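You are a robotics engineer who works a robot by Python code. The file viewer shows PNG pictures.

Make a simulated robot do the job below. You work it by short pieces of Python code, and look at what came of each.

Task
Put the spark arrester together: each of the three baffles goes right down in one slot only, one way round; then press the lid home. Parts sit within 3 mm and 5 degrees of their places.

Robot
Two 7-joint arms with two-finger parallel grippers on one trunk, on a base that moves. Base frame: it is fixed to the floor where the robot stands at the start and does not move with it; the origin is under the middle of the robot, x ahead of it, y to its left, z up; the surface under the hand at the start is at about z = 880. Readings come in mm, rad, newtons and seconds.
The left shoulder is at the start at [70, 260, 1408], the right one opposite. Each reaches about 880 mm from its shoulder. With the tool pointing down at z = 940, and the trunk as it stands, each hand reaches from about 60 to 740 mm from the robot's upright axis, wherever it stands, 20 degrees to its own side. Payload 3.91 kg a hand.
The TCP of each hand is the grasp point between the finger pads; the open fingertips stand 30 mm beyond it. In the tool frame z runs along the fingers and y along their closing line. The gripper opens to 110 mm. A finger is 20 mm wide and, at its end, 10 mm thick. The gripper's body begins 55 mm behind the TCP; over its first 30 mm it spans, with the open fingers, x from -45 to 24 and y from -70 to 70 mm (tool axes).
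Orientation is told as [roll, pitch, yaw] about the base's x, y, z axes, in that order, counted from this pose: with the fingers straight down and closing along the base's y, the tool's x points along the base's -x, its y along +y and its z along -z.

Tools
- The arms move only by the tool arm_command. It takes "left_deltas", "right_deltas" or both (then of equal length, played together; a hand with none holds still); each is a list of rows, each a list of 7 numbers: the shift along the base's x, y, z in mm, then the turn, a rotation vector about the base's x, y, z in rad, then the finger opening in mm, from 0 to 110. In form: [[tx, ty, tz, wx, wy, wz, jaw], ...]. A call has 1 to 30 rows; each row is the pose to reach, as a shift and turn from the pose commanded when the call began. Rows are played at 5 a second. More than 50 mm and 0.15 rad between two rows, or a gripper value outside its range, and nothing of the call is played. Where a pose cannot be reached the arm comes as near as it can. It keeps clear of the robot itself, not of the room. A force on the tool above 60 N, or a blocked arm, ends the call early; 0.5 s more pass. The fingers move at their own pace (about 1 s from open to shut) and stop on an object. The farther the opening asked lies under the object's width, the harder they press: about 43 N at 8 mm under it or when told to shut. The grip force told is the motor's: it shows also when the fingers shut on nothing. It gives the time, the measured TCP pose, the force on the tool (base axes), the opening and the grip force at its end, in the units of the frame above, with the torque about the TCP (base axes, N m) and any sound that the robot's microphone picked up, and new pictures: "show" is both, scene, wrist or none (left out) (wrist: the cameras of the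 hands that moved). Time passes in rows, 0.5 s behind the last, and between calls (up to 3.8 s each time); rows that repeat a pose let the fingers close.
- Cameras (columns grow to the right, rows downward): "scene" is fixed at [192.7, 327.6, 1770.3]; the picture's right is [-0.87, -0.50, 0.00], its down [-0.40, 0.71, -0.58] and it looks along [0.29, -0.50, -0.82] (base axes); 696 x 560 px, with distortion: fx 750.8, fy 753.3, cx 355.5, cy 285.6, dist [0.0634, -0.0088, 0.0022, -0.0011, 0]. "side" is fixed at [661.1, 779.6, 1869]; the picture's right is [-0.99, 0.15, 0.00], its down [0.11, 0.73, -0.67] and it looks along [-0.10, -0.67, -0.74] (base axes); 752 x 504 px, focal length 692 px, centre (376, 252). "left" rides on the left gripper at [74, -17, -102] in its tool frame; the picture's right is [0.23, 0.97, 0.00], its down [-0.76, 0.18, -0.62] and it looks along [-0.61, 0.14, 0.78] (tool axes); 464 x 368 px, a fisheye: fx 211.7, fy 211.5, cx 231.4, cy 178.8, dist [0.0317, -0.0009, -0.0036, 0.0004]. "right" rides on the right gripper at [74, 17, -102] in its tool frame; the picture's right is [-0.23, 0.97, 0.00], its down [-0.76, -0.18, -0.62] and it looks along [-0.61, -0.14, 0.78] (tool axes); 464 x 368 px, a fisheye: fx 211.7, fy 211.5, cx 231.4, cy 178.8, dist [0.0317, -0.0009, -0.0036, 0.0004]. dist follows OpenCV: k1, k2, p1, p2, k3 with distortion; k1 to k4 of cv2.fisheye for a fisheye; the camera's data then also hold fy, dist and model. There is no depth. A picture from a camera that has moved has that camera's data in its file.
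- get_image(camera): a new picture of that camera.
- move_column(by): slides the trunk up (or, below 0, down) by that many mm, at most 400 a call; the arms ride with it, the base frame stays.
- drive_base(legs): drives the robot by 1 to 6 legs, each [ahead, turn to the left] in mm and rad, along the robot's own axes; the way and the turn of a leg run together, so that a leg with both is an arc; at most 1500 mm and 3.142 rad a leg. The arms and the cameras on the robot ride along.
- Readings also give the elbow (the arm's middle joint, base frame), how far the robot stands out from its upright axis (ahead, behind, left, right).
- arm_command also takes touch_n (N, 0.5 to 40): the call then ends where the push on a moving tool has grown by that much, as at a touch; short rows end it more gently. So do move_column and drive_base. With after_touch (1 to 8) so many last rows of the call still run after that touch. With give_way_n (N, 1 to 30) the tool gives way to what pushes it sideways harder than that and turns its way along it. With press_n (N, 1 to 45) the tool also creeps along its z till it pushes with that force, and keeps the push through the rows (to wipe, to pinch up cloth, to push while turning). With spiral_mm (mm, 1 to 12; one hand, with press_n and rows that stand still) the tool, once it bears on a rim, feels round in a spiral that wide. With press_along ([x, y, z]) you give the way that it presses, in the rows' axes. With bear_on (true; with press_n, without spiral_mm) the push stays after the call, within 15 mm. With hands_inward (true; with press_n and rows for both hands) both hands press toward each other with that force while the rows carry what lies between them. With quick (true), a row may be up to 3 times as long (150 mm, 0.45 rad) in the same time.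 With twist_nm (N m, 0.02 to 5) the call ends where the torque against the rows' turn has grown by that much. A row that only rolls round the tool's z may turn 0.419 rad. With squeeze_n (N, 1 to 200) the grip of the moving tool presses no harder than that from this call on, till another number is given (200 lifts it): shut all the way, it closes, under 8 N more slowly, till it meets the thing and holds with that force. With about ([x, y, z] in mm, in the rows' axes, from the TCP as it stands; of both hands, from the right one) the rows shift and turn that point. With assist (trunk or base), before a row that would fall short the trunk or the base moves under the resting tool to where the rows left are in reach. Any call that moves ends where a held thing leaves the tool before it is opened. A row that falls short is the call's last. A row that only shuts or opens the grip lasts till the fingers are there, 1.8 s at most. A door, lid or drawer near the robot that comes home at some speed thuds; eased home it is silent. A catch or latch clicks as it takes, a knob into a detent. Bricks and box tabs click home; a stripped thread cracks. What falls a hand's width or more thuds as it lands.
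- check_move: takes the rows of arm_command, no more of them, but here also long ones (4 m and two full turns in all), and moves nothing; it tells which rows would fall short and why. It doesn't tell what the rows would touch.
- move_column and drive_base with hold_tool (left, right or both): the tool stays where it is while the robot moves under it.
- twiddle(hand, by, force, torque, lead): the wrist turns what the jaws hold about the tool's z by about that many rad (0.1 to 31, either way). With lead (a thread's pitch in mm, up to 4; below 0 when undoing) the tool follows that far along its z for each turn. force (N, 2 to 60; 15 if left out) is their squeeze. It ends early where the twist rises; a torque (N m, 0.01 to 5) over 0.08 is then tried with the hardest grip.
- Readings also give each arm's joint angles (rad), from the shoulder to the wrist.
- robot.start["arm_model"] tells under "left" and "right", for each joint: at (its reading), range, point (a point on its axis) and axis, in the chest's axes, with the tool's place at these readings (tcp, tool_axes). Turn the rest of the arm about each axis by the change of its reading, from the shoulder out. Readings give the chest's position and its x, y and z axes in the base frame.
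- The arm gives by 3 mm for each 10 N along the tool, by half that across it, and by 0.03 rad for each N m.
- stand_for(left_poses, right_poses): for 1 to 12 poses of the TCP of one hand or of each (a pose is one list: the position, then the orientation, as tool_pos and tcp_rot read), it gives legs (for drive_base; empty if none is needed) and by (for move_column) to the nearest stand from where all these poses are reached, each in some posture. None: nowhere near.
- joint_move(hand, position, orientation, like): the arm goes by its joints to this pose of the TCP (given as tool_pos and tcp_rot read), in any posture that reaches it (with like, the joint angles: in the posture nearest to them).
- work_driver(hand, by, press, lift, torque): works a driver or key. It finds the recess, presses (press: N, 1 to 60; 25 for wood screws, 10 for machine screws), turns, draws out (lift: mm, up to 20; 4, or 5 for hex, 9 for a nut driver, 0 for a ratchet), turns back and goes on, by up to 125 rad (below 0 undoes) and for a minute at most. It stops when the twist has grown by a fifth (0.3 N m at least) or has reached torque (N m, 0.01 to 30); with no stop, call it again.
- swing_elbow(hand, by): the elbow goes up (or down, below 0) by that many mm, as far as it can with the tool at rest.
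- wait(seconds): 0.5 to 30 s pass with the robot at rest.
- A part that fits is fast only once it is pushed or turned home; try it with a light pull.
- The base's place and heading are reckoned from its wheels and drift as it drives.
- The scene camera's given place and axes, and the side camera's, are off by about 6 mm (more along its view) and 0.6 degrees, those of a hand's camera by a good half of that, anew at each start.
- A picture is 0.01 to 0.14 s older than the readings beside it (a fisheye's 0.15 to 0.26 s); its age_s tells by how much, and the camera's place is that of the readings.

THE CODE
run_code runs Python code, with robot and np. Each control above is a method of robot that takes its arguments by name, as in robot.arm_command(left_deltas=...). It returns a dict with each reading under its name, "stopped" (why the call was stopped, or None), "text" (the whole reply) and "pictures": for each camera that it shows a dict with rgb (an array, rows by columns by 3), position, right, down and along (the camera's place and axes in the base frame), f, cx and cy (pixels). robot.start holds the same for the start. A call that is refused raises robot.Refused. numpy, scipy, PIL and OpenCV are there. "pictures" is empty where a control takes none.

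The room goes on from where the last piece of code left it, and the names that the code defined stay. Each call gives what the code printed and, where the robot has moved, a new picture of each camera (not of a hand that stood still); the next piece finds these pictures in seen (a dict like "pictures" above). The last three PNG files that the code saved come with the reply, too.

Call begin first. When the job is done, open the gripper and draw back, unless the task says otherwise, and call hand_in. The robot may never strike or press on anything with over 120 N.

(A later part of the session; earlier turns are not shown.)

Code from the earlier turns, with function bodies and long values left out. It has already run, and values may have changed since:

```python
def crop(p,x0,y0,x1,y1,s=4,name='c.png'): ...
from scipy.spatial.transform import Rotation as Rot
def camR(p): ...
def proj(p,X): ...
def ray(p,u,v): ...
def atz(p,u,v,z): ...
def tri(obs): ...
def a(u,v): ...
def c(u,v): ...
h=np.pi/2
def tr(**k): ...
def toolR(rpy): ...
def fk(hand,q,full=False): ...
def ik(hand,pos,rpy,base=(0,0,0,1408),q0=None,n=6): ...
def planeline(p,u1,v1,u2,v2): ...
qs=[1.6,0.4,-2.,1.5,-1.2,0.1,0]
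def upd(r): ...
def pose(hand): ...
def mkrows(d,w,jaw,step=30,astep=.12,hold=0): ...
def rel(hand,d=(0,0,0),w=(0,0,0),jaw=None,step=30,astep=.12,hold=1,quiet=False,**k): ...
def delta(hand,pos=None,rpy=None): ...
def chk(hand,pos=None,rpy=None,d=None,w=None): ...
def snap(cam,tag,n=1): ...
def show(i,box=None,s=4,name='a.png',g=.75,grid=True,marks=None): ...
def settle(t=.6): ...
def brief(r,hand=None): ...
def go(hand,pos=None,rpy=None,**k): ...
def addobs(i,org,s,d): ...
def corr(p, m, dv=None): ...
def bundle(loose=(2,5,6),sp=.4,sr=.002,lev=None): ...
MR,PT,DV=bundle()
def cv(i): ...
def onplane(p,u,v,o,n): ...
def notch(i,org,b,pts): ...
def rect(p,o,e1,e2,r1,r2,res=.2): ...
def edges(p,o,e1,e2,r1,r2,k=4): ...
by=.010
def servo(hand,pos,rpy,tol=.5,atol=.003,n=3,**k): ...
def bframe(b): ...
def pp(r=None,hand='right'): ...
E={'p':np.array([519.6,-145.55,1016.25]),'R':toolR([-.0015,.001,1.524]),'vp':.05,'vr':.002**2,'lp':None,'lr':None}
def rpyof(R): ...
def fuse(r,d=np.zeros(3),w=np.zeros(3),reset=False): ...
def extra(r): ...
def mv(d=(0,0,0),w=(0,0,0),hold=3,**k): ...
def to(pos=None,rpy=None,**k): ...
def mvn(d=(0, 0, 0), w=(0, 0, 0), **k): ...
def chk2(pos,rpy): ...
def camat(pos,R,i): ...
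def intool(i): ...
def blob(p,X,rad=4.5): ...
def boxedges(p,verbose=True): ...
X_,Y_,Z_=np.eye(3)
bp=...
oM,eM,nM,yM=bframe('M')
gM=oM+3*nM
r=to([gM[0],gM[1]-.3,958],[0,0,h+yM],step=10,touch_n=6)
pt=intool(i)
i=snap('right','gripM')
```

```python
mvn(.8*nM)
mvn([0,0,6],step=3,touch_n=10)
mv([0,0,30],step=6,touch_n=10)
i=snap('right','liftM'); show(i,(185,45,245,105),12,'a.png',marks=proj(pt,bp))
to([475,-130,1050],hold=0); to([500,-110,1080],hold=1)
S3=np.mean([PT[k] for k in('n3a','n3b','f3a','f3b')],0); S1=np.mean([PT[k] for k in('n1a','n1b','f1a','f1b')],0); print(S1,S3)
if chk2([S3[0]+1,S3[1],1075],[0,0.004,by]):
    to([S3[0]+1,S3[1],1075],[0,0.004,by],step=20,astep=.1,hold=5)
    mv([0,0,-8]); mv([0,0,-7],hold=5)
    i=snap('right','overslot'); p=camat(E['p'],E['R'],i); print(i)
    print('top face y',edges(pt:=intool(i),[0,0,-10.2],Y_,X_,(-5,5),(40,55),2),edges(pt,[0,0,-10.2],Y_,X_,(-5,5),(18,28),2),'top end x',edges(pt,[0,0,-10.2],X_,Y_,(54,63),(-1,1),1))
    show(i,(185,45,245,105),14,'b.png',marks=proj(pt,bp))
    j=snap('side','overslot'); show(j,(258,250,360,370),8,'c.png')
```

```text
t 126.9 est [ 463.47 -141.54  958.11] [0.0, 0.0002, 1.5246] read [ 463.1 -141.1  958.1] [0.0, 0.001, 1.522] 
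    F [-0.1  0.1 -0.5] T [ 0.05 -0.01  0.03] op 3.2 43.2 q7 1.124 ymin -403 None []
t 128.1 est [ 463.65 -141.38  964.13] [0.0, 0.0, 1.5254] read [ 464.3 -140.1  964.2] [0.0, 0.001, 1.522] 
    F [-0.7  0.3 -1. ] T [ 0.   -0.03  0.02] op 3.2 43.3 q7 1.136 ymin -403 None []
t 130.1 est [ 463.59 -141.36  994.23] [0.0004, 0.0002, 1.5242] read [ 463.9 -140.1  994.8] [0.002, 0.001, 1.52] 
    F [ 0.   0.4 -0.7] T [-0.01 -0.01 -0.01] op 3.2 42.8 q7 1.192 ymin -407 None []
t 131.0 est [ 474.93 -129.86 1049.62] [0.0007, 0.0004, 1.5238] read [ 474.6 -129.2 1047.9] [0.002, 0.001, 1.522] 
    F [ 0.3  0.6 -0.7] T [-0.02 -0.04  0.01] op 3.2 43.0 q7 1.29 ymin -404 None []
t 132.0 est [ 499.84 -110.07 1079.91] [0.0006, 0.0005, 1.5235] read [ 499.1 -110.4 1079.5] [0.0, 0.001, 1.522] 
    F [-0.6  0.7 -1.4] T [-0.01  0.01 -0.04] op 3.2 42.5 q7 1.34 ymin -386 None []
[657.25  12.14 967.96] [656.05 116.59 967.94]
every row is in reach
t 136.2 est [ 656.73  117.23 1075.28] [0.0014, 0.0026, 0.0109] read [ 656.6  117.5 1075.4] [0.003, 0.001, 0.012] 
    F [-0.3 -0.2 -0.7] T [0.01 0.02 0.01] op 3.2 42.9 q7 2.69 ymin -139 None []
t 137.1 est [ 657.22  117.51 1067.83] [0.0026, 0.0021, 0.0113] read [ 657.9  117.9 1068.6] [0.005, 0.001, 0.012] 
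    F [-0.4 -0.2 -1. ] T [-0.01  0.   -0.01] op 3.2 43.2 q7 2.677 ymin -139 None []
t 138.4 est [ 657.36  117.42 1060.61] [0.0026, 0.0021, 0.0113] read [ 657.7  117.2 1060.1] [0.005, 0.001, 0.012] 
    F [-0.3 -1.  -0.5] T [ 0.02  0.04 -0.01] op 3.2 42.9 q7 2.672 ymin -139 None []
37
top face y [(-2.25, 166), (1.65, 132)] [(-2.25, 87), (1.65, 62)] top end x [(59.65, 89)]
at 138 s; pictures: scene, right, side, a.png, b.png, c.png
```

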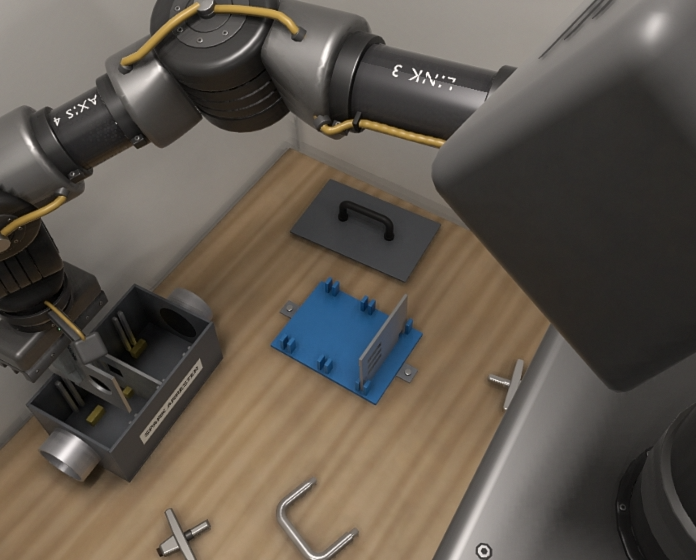

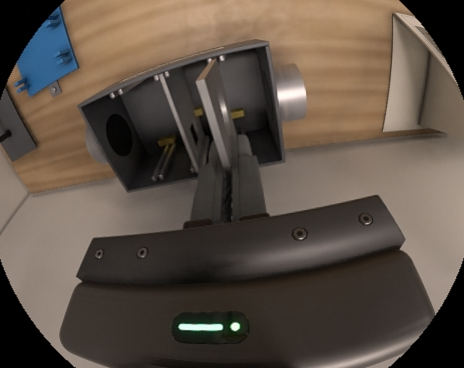

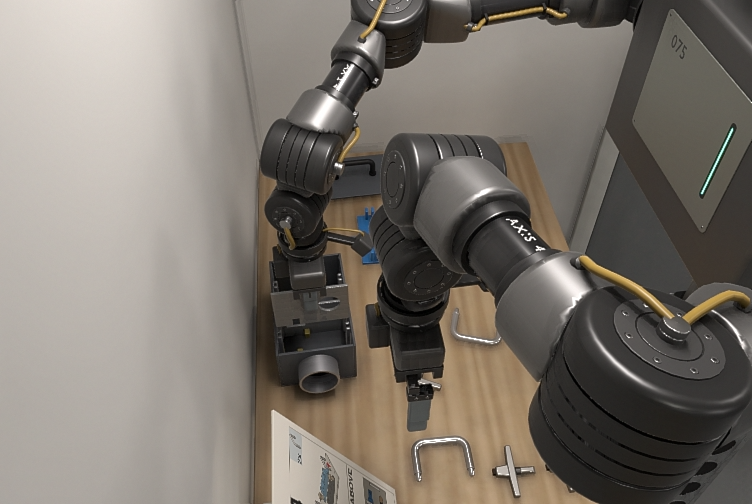

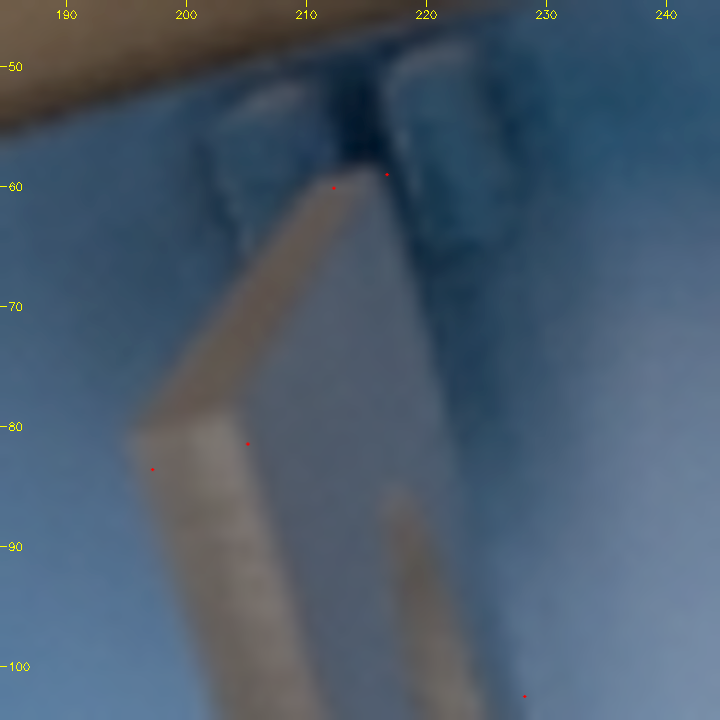

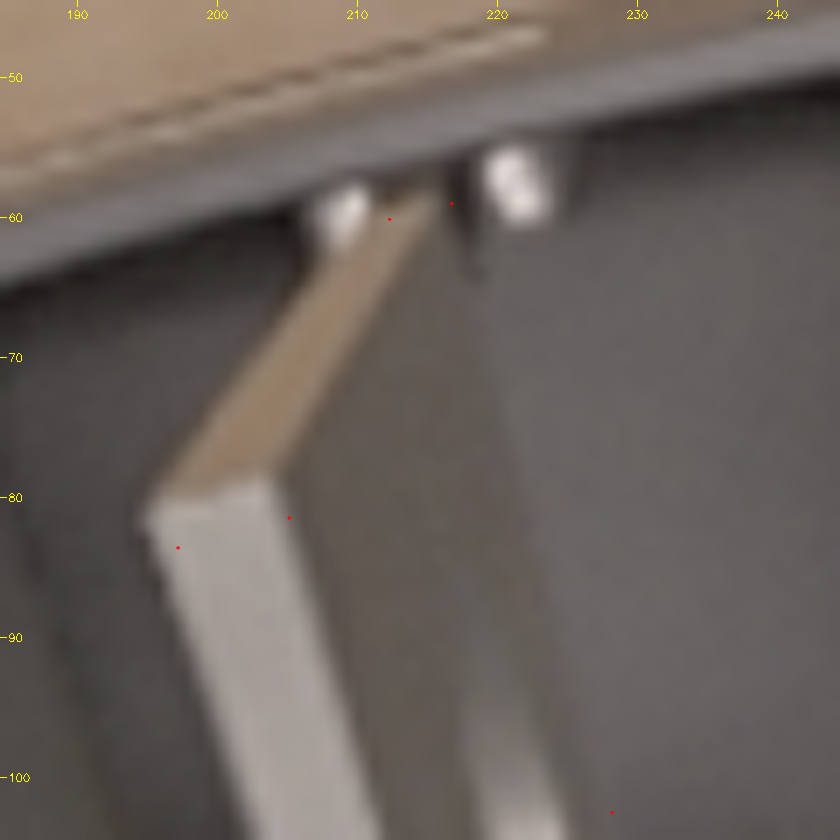

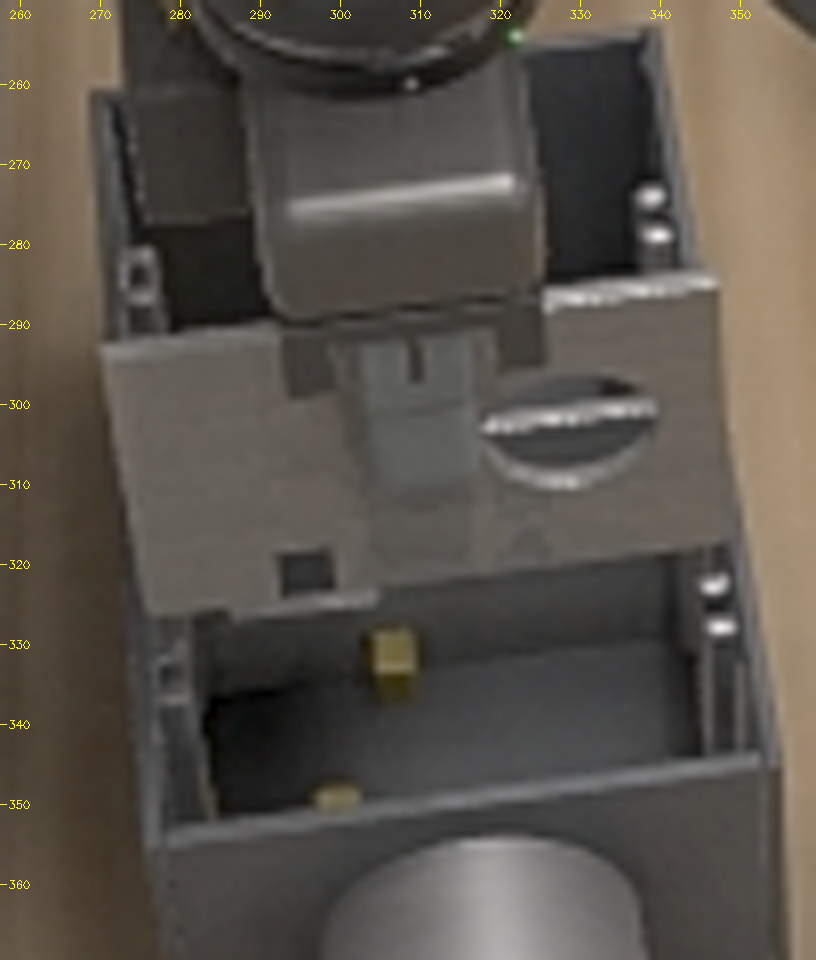

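```python
mv([.4,0,0],[-.002,.001,0])
r=mv([0,0,-7],step=2,touch_n=4)
if not r['stopped']: r=mv([0,0,-9],step=1,touch_n=4)
i=snap('right','ins'); show(i,(185,45,245,105),12,'a.png',marks=proj(pt,bp))
if not r['stopped']: r=mv([0,0,-14],step=1.5,touch_n=6)
i=snap('right','ins'); show(i,(185,45,245,105),12,'b.png',marks=proj(pt,bp))
j=snap('side','ins'); show(j,(258,250,360,370),8,'c.png')
```

```text
t 139.3 est [ 657.86  117.41 1060.61] [0.0004, 0.0043, 0.0115] read [ 658.2  117.4 1060.6] [0.0, 0.008, 0.012] 
    F [ 0.  -0.2 -0.1] T [0. 0. 0.] op 3.2 43.3 q7 2.663 ymin -138 None []
t 140.9 est [ 657.62  117.29 1053.67] [0.0003, 0.0055, 0.0116] read [ 656.6  116.8 1053.9] [0.0, 0.01, 0.012] 
    F [ 0.2  0.4 -1.2] T [0.02 0.   0.01] op 3.2 43.1 q7 2.656 ymin -138 None []
t 143.5 est [ 657.78  117.43 1044.64] [0.0003, 0.0055, 0.0116] read [ 658.6  118.1 1044.5] [0.0, 0.01, 0.012] 
    F [ 0.   0.3 -1. ] T [-0.01 -0.01  0.  ] op 3.2 43.5 q7 2.648 ymin -138 None []
t 146.3 est [ 657.73  117.29 1030.79] [0.0003, 0.0055, 0.0116] read [ 657.4  116.5 1031.6] [0.0, 0.01, 0.012] 
    F [ 0.3  0.2 -1.5] T [ 0.   -0.01 -0.01] op 3.2 42.9 q7 2.632 ymin -137 None []
at 146 s; pictures: scene, right, side, a.png, b.png, c.png
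```

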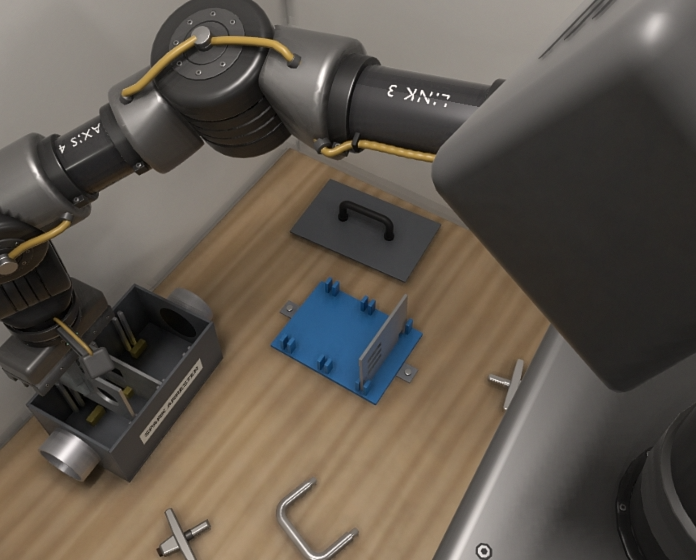

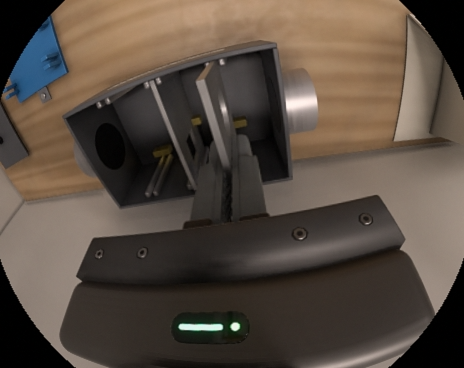

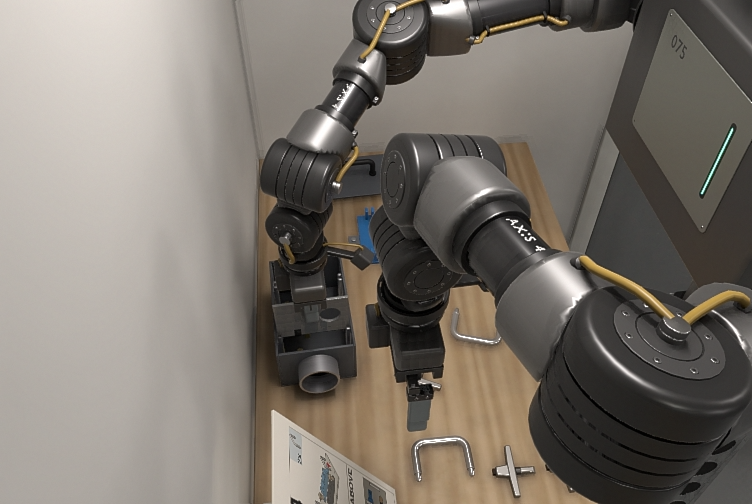

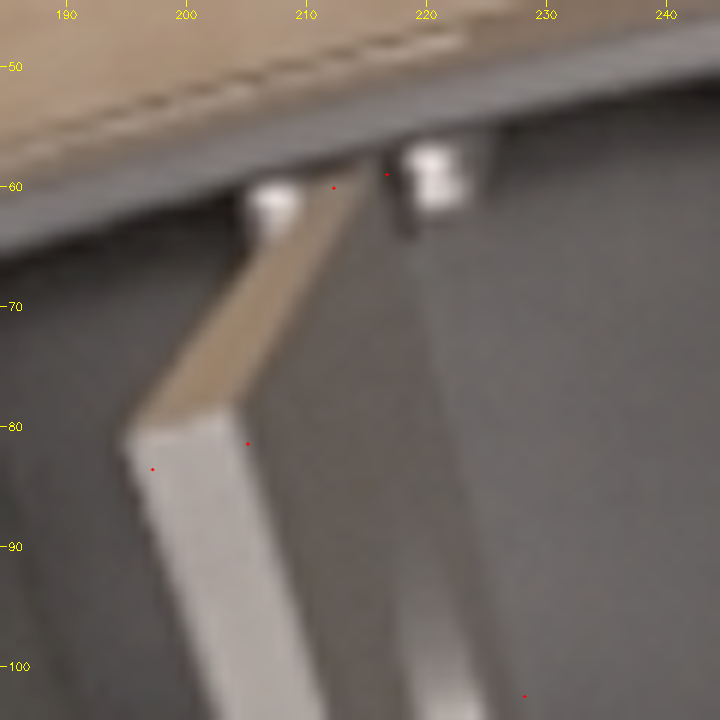

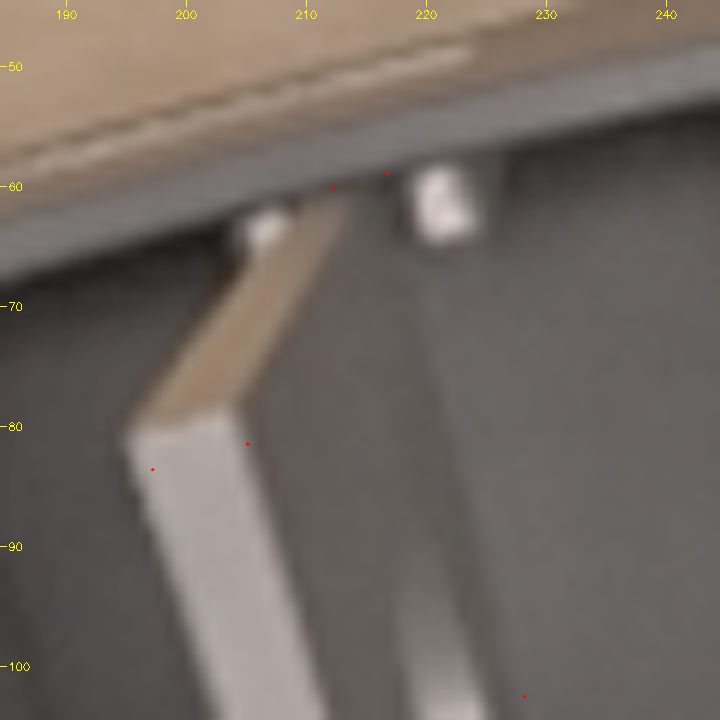

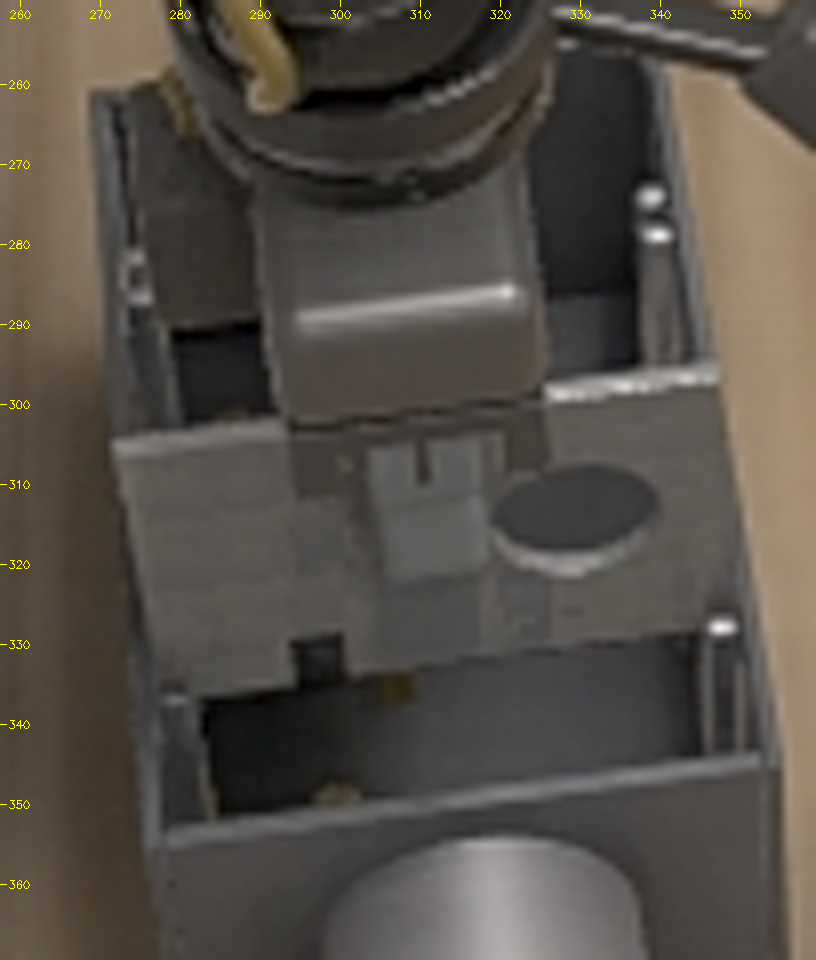

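```python
r=mv([0,0,-42],step=3,touch_n=6)
if not r['stopped']: r=mv([0,0,-30],step=1.5,touch_n=6)
pp(settle(.6))
i=snap('right','ins'); show(i,(100,20,360,240),4,'a.png')
```

```text
t 149.9 est [657.72 117.23 988.64] [0.0003, 0.0055, 0.0116] read [657.7 116.9 987.9] [0.0, 0.01, 0.012] 
    F [-0.3 -0.6 -1. ] T [-0.01 -0.01  0.02] op 3.2 43.1 q7 2.576 ymin -136 None []
t 154.7 est [657.58 116.93 958.81] [0.0003, 0.0058, 0.0117] read [656.8 115.3 959.7] [0.0, 0.007, 0.012] 
    F [-1.2  0.1  1.1] T [ 0.03 -0.06  0.01] op 3.2 42.6 q7 2.546 ymin -135 None []
t 155.3 [656.8 115.3 959.7] [0.0, 0.007, 0.012] F [-0.5  0.1  0.2] T [ 0.02 -0.08  0.01] op 3.2 chest [69.9, 187.7, 1422.2] None
at 155 s; pictures: scene, right, side, a.png
```

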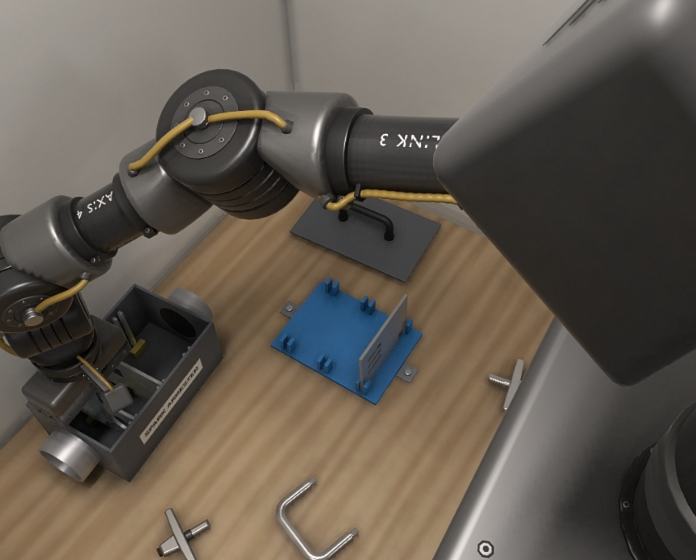

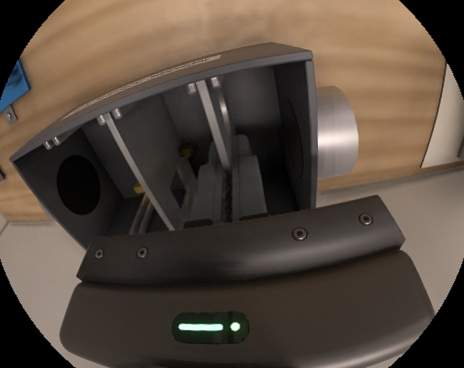

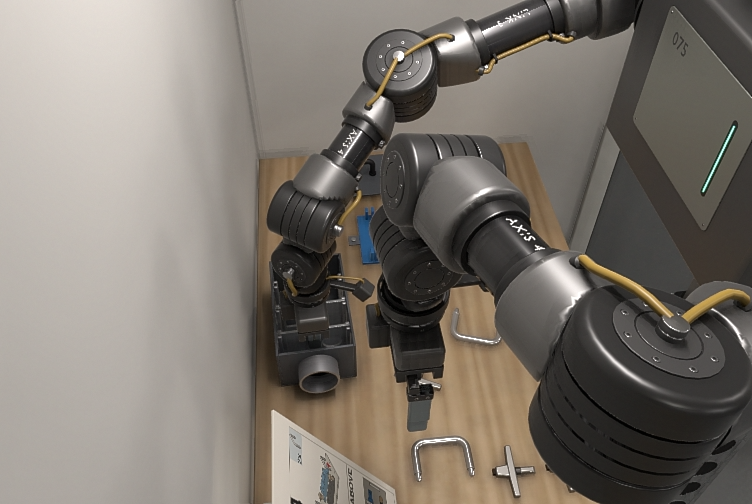

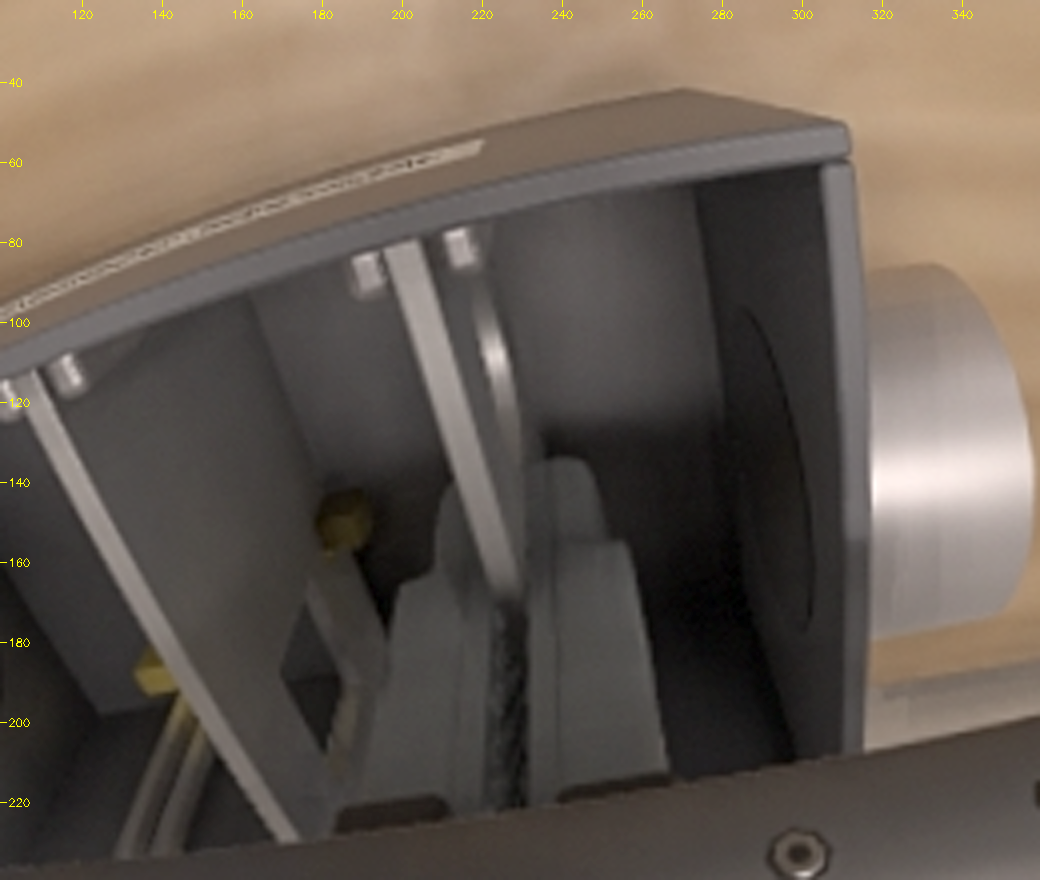

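```python
mvn([0,0,-2],step=1,hold=4)
pp(settle(.6))
```

```text
t 156.6 est [657.5  116.74 957.17] [0.0001, 0.0053, 0.0119] read [657.  115.6 959.4] [-0.001, 0.003, 0.013] 
    F [-2.  -0.7  5.1] T [-0.03 -0.21 -0.04] op 3.2 43.0 q7 2.546 ymin -135 None []
t 157.2 [657.  115.6 959.4] [-0.001, 0.003, 0.013] F [-0.7 -0.8  4.8] T [-0.01 -0.15 -0.05] op 3.2 chest [68.3, 189.1, 1424.4] None
at 157 s; pictures: scene, side
```

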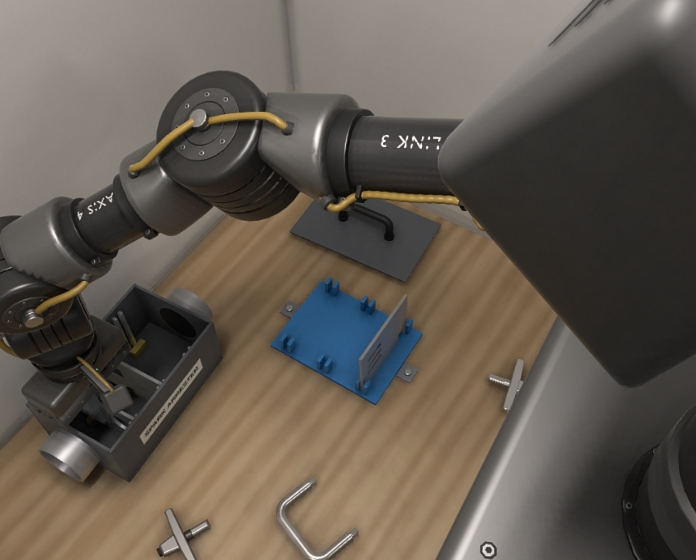

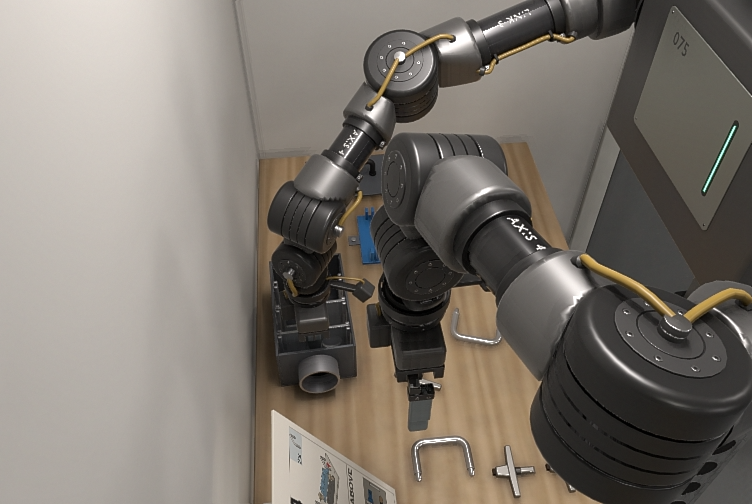

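```python
mvn([0,0,1.5],hold=2)
mvn(jaw=22,hold=4)
mv([0,0,68],step=10,touch_n=8)
settle(); i=snap('right','M in'); p=camat(E['p'],E['R'],i); print(i)
show(i,(60,20,320,240),4,'a.png',marks=proj(p,[PT[k] for k in PT if k[0] in 'CKnf']))
to([560,-40,1035],[0,0,1.4],jaw=36,hold=0)
r=to([500,-80,1030],[0,0,3.0],hold=0)
r=to([450,-100,1025],[0,0,-h],hold=2); print(r['right_elbow'])
j=snap('side','ins'); show(j,(258,250,360,370),8,'b.png')
j=snap('scene','ins'); show(j,(20,270,230,490),4,'c.png')
```

```text
t 157.9 est [657.72 116.76 958.47] [0.0002, 0.0058, 0.0117] read [658.6 115.7 959.5] [0.0, 0.006, 0.012] 
    F [-0.1 -0.3  0.5] T [-0.06 -0.13 -0.02] op 3.2 43.0 q7 2.543 ymin -135 None []
t 159.5 est [657.69 116.81 958.4 ] [0.0003, 0.0058, 0.0117] read [658.4 116.1 959. ] [0.0, 0.006, 0.012] 
    F [-0.2  0.9 -0.2] T [ 0.    0.02 -0.01] op 22.4 0.0 q7 2.543 ymin -135 None []
t 163.0 est [ 657.8   117.14 1026.42] [0.0003, 0.0058, 0.0117] read [ 658.8  118.1 1026.9] [-0.001, 0.006, 0.012] 
    F [-0.1  0.4  0.3] T [-0.02  0.02  0.01] op 22.4 0.2 q7 2.63 ymin -137 None []
43
t 166.4 est [ 560.43  -40.18 1034.08] [-0.0025, -0.0008, 1.4017] read [ 560.7  -40.3 1033.5] [-0.006, -0.002, 1.404] 
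    F [0.2 0.3 0.2] T [ 0.01 -0.02 -0.01] op 36.4 0.1 q7 1.461 ymin -295 None []
t 169.6 est [ 499.76  -80.6  1030.42] [-0.0023, 0.0, 3.0] read [ 499.6  -81.  1030.7] [-0.005, 0.0, 3.0] 
    F [-0.2  0.1  0.2] T [ 0.03  0.   -0.02] op 36.4 0.1 q7 -0.103 ymin -352 None []
t 173.0 est [ 449.46  -99.28 1024.46] [-0.0, 0.0015, -1.5699] read [ 449.1  -98.8 1024.1] [0.0, 0.003, -1.569] 
    F [0.3 0.9 0.1] T [-0.02 -0.03  0.02] op 36.4 0.0 q7 -1.768 ymin -379 None []
[434.5, -306.4, 1406.3]
at 173 s; pictures: scene, right, side, a.png, b.png, c.png
```

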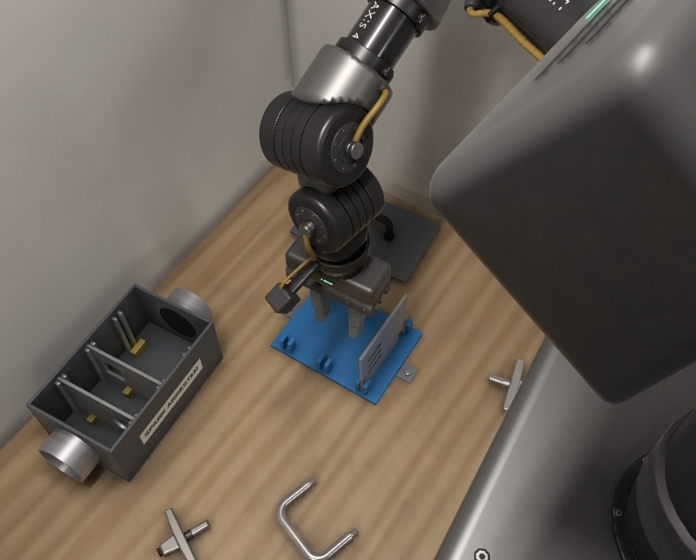

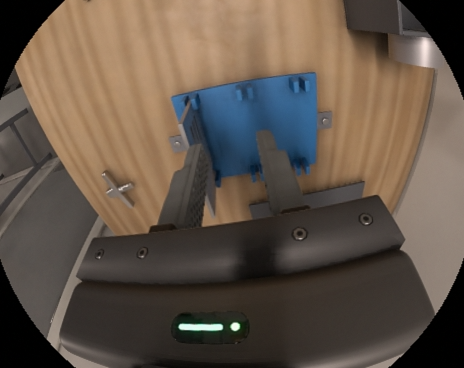

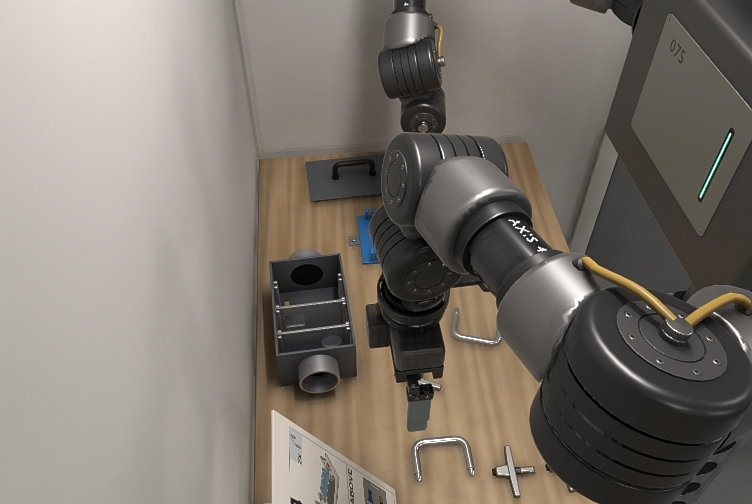

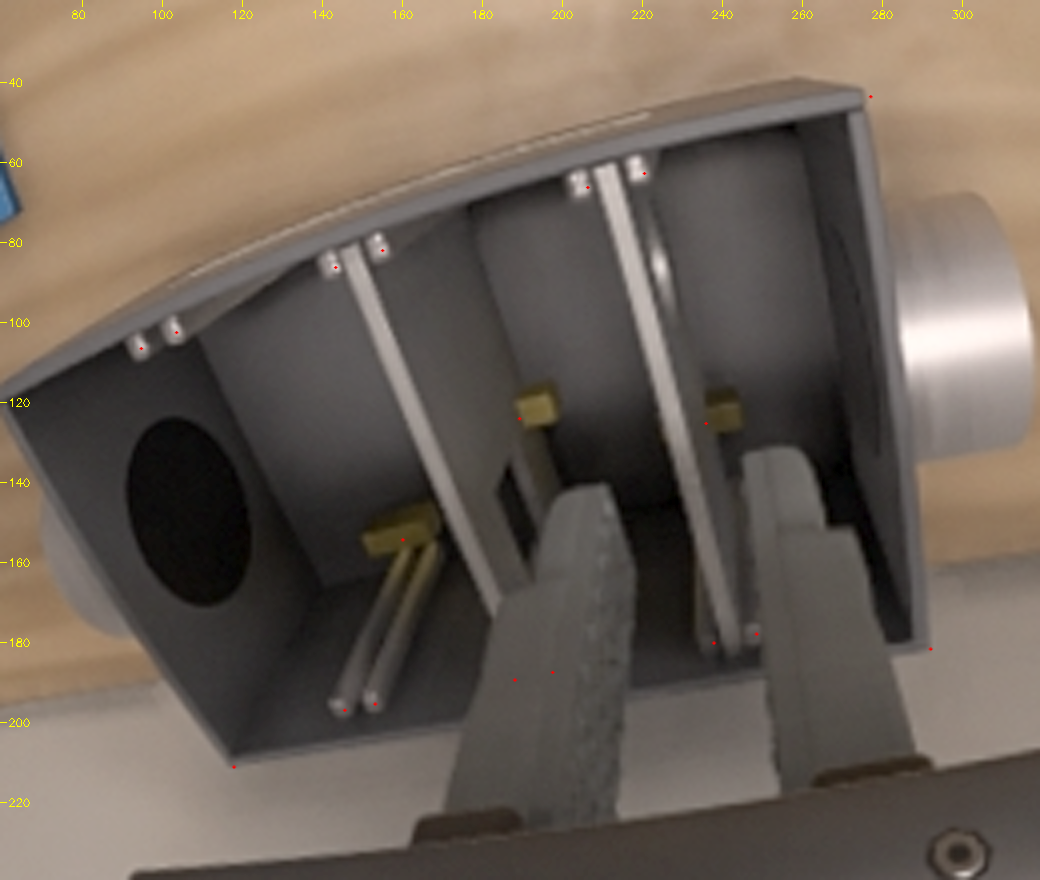

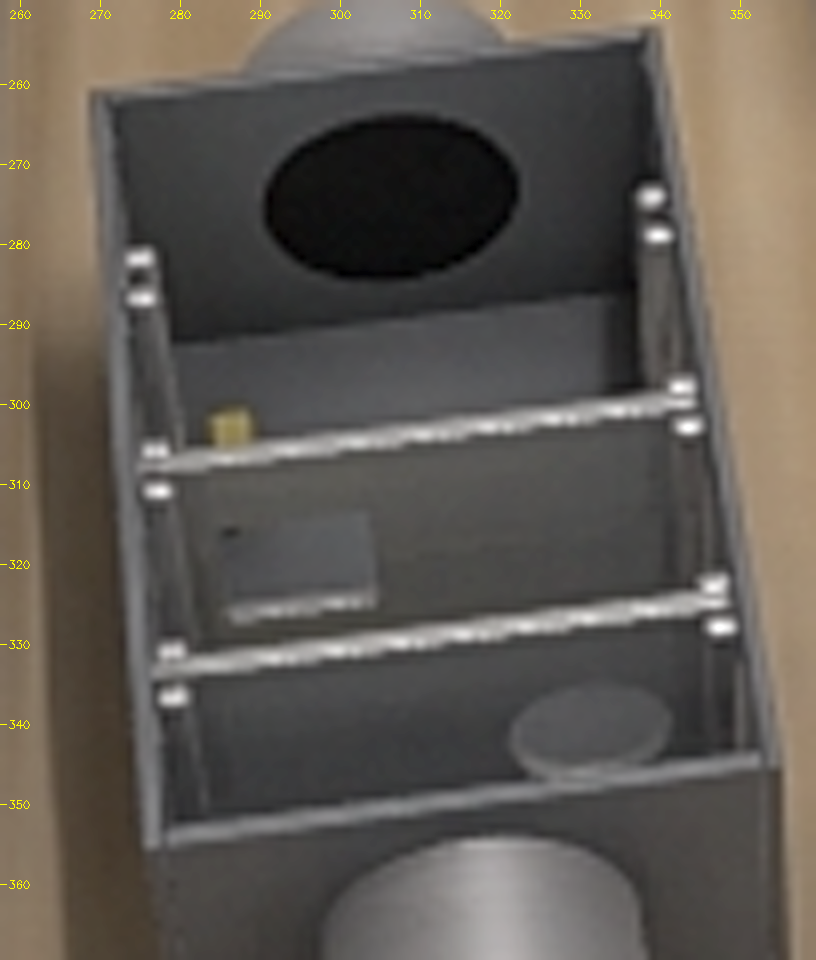

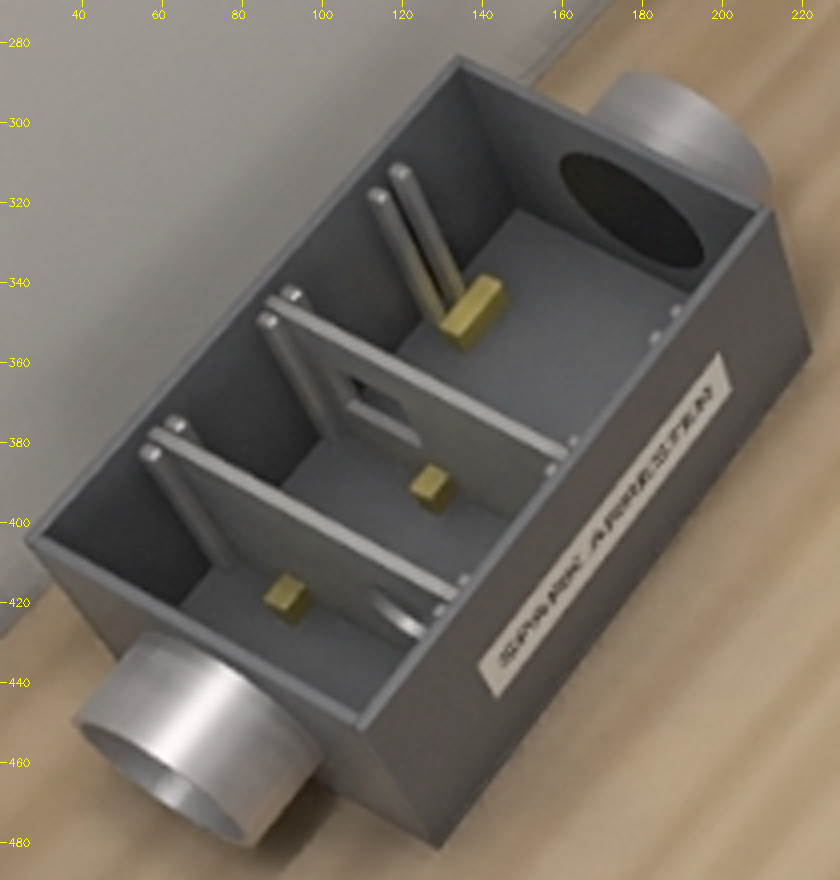

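```python
for base in [(71,188,-.012,1420),(71,188,.3,1420),(71,260,0,1420),(71,280,0,1420),(50,280,.1,1420)]:
    print(base)
    Rb=Rot.from_euler('z',base[2]).as_matrix()
    for P,q7 in [([462,-143,1012,0,0,h],1),([404,-140,958,0,0,-h],-1.5),([404,-140,1060,0,0,-h],-1.5),([657,12,958,0,0,0],2.7),([657,12,1075,0,0,0],2.7),([535,-320,925,0,0,-2*h],-1),([535,-320,1040,0,0,-2*h],-1),([657,64,1020,0,0,-h],-1.5)]:
        q,e=ik('right',P[:3],P[3:],base,q0=qs[:6]+[q7],n=1); el=Rb@fk('right',q,True)[2][3]+[base[0],base[1],base[3]]; print(np.round(P,1),q,round(e,1),el)
```

```text
(71, 188, -0.012, 1420)
[ 462.  -143.  1012.     0.     0.     1.6] [ 1.47  0.86 -2.02  2.08 -1.13 -0.31  1.16] 0.0 [ 399.32 -344.86 1379.22]
[ 404.  -140.   958.     0.     0.    -1.6] [ 1.23  0.9  -1.95  2.13 -1.1  -0.51 -2.01] 0.0 [ 373.36 -353.94 1322.31]
[ 404.  -140.  1060.     0.     0.    -1.6] [ 1.63  0.89 -2.14  2.38 -1.17 -0.34 -1.75] 0.0 [ 391.98 -354.72 1419.23]
[657  12 958   0   0   0] [ 1.31  0.23 -1.82  1.05 -1.18 -0.07  2.4 ] 0.0 [ 497.74 -132.73 1316.01]
[ 657   12 1075    0    0    0] [ 1.61  0.27 -1.98  1.34 -1.19  0.13  2.65] 0.0 [ 508.81 -152.3  1424.06]
[ 535.  -320.   925.     0.     0.    -3.1] [ 1.17  0.98 -1.79  1.34 -0.98 -0.09 -1.23] 0.0 [ 348.84 -373.02 1322.95]
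[ 535.  -320.  1040.     0.     0.    -3.1] [ 1.53  1.09 -1.95  1.59 -1.16 -0.03 -1.08] 0.0 [ 334.8  -396.74 1400.79]
[ 657.    64.  1020.     0.     0.    -1.6] [ 1.53  0.12 -2.07  1.2  -1.09  0.14 -2.03] 0.0 [ 515.37  -94.78 1389.68]
(71, 188, 0.3, 1420)
[ 462.  -143.  1012.     0.     0.     1.6] [ 1.15  1.35 -1.75  2.29 -1.16 -0.45  1.15] 0.0 [ 417.96 -356.2  1368.51]
[ 404.  -140.   958.     0.     0.    -1.6] [ 0.78  1.32 -1.65  2.29 -0.97 -0.67 -2.08] 0.0 [ 401.56 -358.05 1331.25]
[ 404.  -140.  1060.     0.     0.    -1.6] [ 1.88  1.36 -2.56  2.5  -1.06 -0.45 -1.86] 12.9 [ 418.88 -359.76 1425.28]
[657  12 958   0   0   0] [ 1.28  0.73 -1.79  1.51 -1.14 -0.19  2.63] 0.0 [ 557.18 -173.25 1325.83]
[ 657   12 1075    0    0    0] [ 1.64  0.77 -2.    1.75 -1.19 -0.01  2.84] 0.0 [ 565.12 -185.12 1428.57]
[ 535.  -320.   925.     0.     0.    -3.1] [ 0.78  1.42 -1.57  1.56 -0.78 -0.1  -1.18] 0.0 [ 381.13 -375.48 1359.06]
[ 535.  -320.  1040.     0.     0.    -3.1] [ 0.72  1.61 -1.21  1.79 -1.09 -0.07 -1.1 ] 0.0 [ 343.46 -396.92 1416.64]
[ 657.    64.  1020.     0.     0.    -1.6] [ 1.54  0.61 -2.03  1.62 -1.1  -0.05 -1.84] 0.0 [ 582.52 -129.51 1395.05]
(71, 260, 0, 1420)
[ 462.  -143.  1012.     0.     0.     1.6] [ 1.42  1.07 -1.93  2.01 -1.14 -0.27  0.9 ] 0.0 [ 343.26 -318.38 1377.66]
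[ 404.  -140.   958.     0.     0.    -1.6] [ 1.12  1.12 -1.8   2.06 -1.07 -0.46 -2.3 ] 0.0 [ 309.38 -328.42 1331.31]
[ 404.  -140.  1060.     0.     0.    -1.6] [ 1.59  1.17 -2.04  2.3  -1.22 -0.29 -2.07] 0.0 [ 312.74 -338.37 1409.57]
[657  12 958   0   0   0] [ 1.32  0.39 -1.83  1.13 -1.15 -0.06  2.32] 0.0 [ 488.24 -117.32 1322.09]
[ 657   12 1075    0    0    0] [ 1.63  0.44 -2.    1.4  -1.18  0.12  2.54] 0.0 [ 494.9  -136.57 1427.14]
[ 535.  -320.   925.     0.     0.    -3.1] [ 1.1   1.03 -1.68  1.11 -1.01  0.   -1.47] 0.0 [ 336.93 -308.21 1316.68]
[ 535.  -320.  1040.     0.     0.    -3.1] [ 1.5   1.16 -1.91  1.39 -1.17  0.04 -1.33] 0.0 [ 318.74 -334.63 1397.15]
[ 657.    64.  1020.     0.     0.    -1.6] [ 1.55  0.3  -2.09  1.3  -1.06  0.11 -2.1 ] 0.0 [ 510.13  -84.39 1396.58]
(71, 280, 0, 1420)
[ 462.  -143.  1012.     0.     0.     1.6] [ 1.4   1.12 -1.91  1.98 -1.14 -0.26  0.82] 0.0 [ 328.48 -307.31 1377.63]
[ 404.  -140.   958.     0.     0.    -1.6] [ 1.1   1.17 -1.77  2.03 -1.06 -0.43 -2.38] 0.0 [ 293.65 -316.99 1334.97]
[ 404.  -140.  1060.     0.     0.    -1.6] [ 1.57  1.24 -2.    2.26 -1.23 -0.27 -2.16] 0.0 [ 291.76 -328.16 1407.23]
[657  12 958   0   0   0] [ 1.32  0.43 -1.83  1.13 -1.15 -0.06  2.29] 0.0 [ 483.64 -110.63 1322.71]
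[ 657   12 1075    0    0    0] [ 1.63  0.48 -2.01  1.4  -1.17  0.12  2.51] 0.0 [ 489.36 -130.15 1427.4 ]
[ 535.  -320.   925.     0.     0.    -3.1] [ 1.1   1.02 -1.68  1.03 -1.    0.04 -1.54] 0.0 [ 337.92 -287.13 1315.36]
[ 535.  -320.  1040.     0.     0.    -3.1] [ 1.49  1.16 -1.91  1.32 -1.17  0.07 -1.39] 0.0 [ 317.49 -315.22 1396.12]
[ 657.    64.  1020.     0.     0.    -1.6] [ 1.57  0.33 -2.13  1.32 -1.02  0.13 -2.11] 0.0 [ 507.35  -77.11 1402.97]
(50, 280, 0.1, 1420)
[ 462.  -143.  1012.     0.     0.     1.6] [ 1.33  1.24 -1.82  1.98 -1.15 -0.26  0.79] 0.0 [ 323.7  -304.1  1376.32]
[ 404.  -140.   958.     0.     0.    -1.6] [ 1.08  1.28 -1.79  2.03 -0.99 -0.42 -2.4 ] 0.0 [ 299.06 -311.5  1348.5 ]
[ 404.  -140.  1060.     0.     0.    -1.6] [ 1.47  1.37 -1.87  2.26 -1.27 -0.27 -2.19] 0.0 [ 282.68 -325.21 1400.29]
[657  12 958   0   0   0] [ 1.3   0.55 -1.8   1.16 -1.14 -0.06  2.29] 0.0 [ 485.11 -111.43 1324.23]
[ 657   12 1075    0    0    0] [ 1.63  0.61 -2.01  1.43 -1.18  0.11  2.5 ] 0.0 [ 489.97 -130.92 1426.72]
[ 535.  -320.   925.     0.     0.    -3.1] [ 1.05  1.12 -1.67  1.03 -0.96  0.09 -1.52] 0.0 [ 342.2  -281.08 1321.41]
[ 535.  -320.  1040.     0.     0.    -3.1] [ 1.44  1.27 -1.84  1.3  -1.18  0.07 -1.43] 0.0 [ 316.86 -309.51 1393.9 ]
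[ 657.    64.  1020.     0.     0.    -1.6] [ 1.54  0.47 -2.06  1.34 -1.08  0.08 -2.14] 0.0 [ 507.55  -82.59 1394.44]
at 173 s; pictures: none, as the robot has not moved
```

```python
j0=snap('scene','pre',2)
to([450,-100,1075],hold=1)
r=upd(robot.drive_base(legs=[[-95,0],[0,.80]])); print(r['stopped'],r['robot x, y, heading'])
x,y,th=r['robot x, y, heading']
if not r['stopped']:
    r=upd(robot.drive_base(legs=[[float((71-x)/np.cos(th)),0]])); print(r['stopped'],r['robot x, y, heading'])
if not r['stopped']:
    r=upd(robot.drive_base(legs=[[0,-r['robot x, y, heading'][2]]])); print(r['stopped'],r['robot x, y, heading'])
r=settle(1); brief(r); E['vr']=1.; fuse(r,reset=True)
```

```text
t 174.0 est [ 450.27 -100.63 1075.43] [0.0003, 0.0023, -1.5709] read [ 450.7 -101.6 1076.1] [0.001, 0.004, -1.573] 
    F [0.8 0.8 1.4] T [ 0.01 -0.03  0.  ] op 36.4 0.1 q7 -1.689 ymin -387 None []
None [-25.2, 189.8, 0.79]
None [74.6, 282.1, 0.787]
None [72.3, 287.8, 0.004]
left pos [ 557.5  475.3 1230.8] rot [-0.005, 0.003, -0.006] F [-0.6 -0.4  0.2] T [-0.01 -0.01  0.  ] op 109.9 0.1 
   q [ 1.89  0.49 -1.75  1.94 -1.44  0.26  3.  ] el [ 472.2  699.3 1517.2]
right pos [ 456.7    1.9 1075.8] rot [0.0, 0.003, -1.554] F [ 0.6 -0.3 -0.3] T [-0.02 -0.04  0.02] op 36.4 0.1 
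   q [ 1.72  0.74 -2.13  2.28 -1.14 -0.2  -1.69] el [ 440.6 -208.4 1444.2]
   t 183.0 stopped None chest [71.4, 285.0, 1414.0] ymin -287 []
at 183 s; pictures: scene, right, left, side
```

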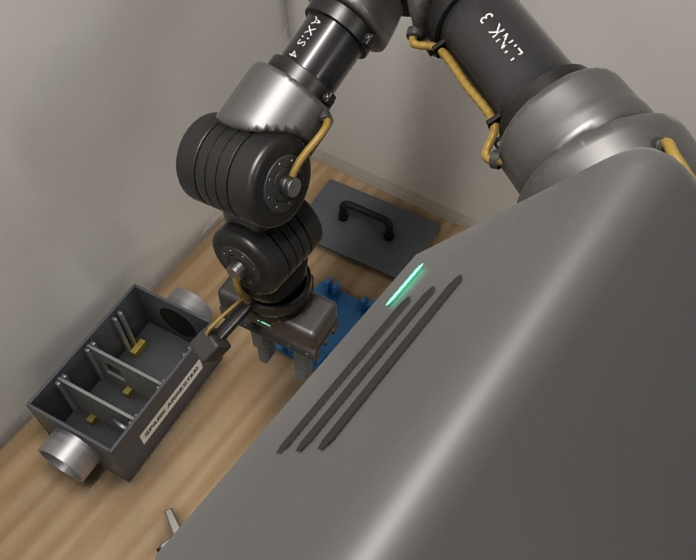

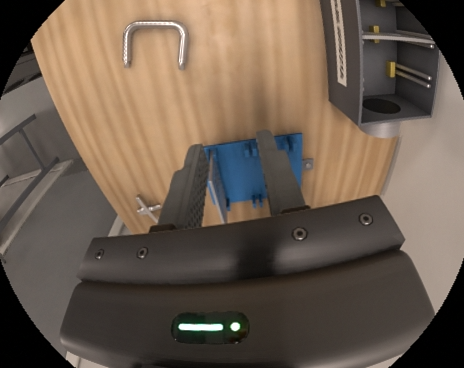

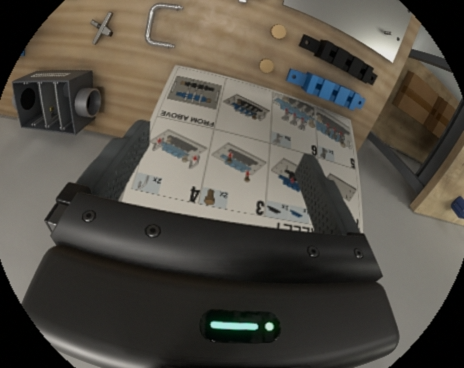

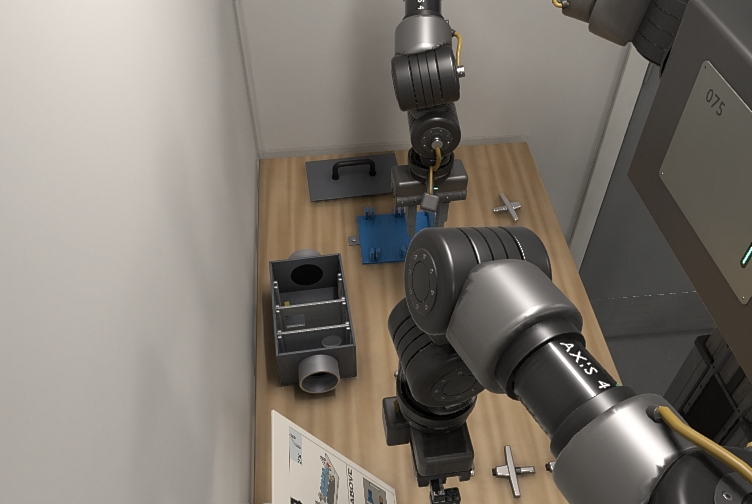

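```python
oN,eN,nN,yN=bframe('N')
if chk2([410,-135,1020],[0,0,-h+yN]):
    to([425,-100,1030],[0,0,-h+yN],hold=5); i1=snap('right','rack2')
    show(i1,(130,20,370,220),4,'b.png',marks=proj(cv(i1),[PT[k] for k in ('Np','Nm','R_nm','R_fm','R_fp','Bf')]))
    r=to([404,-140,1015],[0,0,-h+yN],hold=5); i2=snap('right','rack2'); print(i1,i2,r['right_elbow'])
    show(i2,(130,0,370,220),4,'a.png',marks=proj(cv(i2),[PT[k] for k in ('Np','Nm','R_nm','R_fm','R_fp','Bf')]))
    for i in (i1,i2):
        p=cv(i); print(edges(p,oN,nN,eN,(-9,9),(30,50),2),edges(p,oN,nN,eN,(-9,9),(-50,-30),2),edges(p,oN,eN,nN,(-66,-50),(-1,1),1),edges(p,oN,eN,nN,(50,66),(-1,1),1))
```

```text
every row is in reach
t 184.8 est [ 425.22  -99.51 1030.49] [0.0005, -0.001, -1.6149] read [ 425.4  -99.1 1030.9] [0.001, -0.002, -1.615] 
    F [-0.3  0.   0.2] T [ 0.02  0.02 -0.03] op 36.4 0.1 q7 -2.0 ymin -370 None []
t 186.6 est [ 404.15 -140.   1015.37] [0.0003, -0.0014, -1.6148] read [ 404.4 -140.  1016. ] [0.001, -0.004, -1.615] 
    F [0.7 0.6 0.4] T [0.03 0.01 0.  ] op 36.4 0.1 q7 -2.178 ymin -395 None []
47 48 [303.0, -316.3, 1391.1]
[(-1.7, 62), (2.25, 71)] [(-1.7, 8), (2.15, 19)] [(-61.8, 9)] [(56.35, 61)]
[(-1.2, 115), (2.55, 144)] [(-1.7, 22), (3.45, 33)] [(-60.85, 15)] [(56.2, 151)]
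at 187 s; pictures: scene, right, side, b.png, a.png
```

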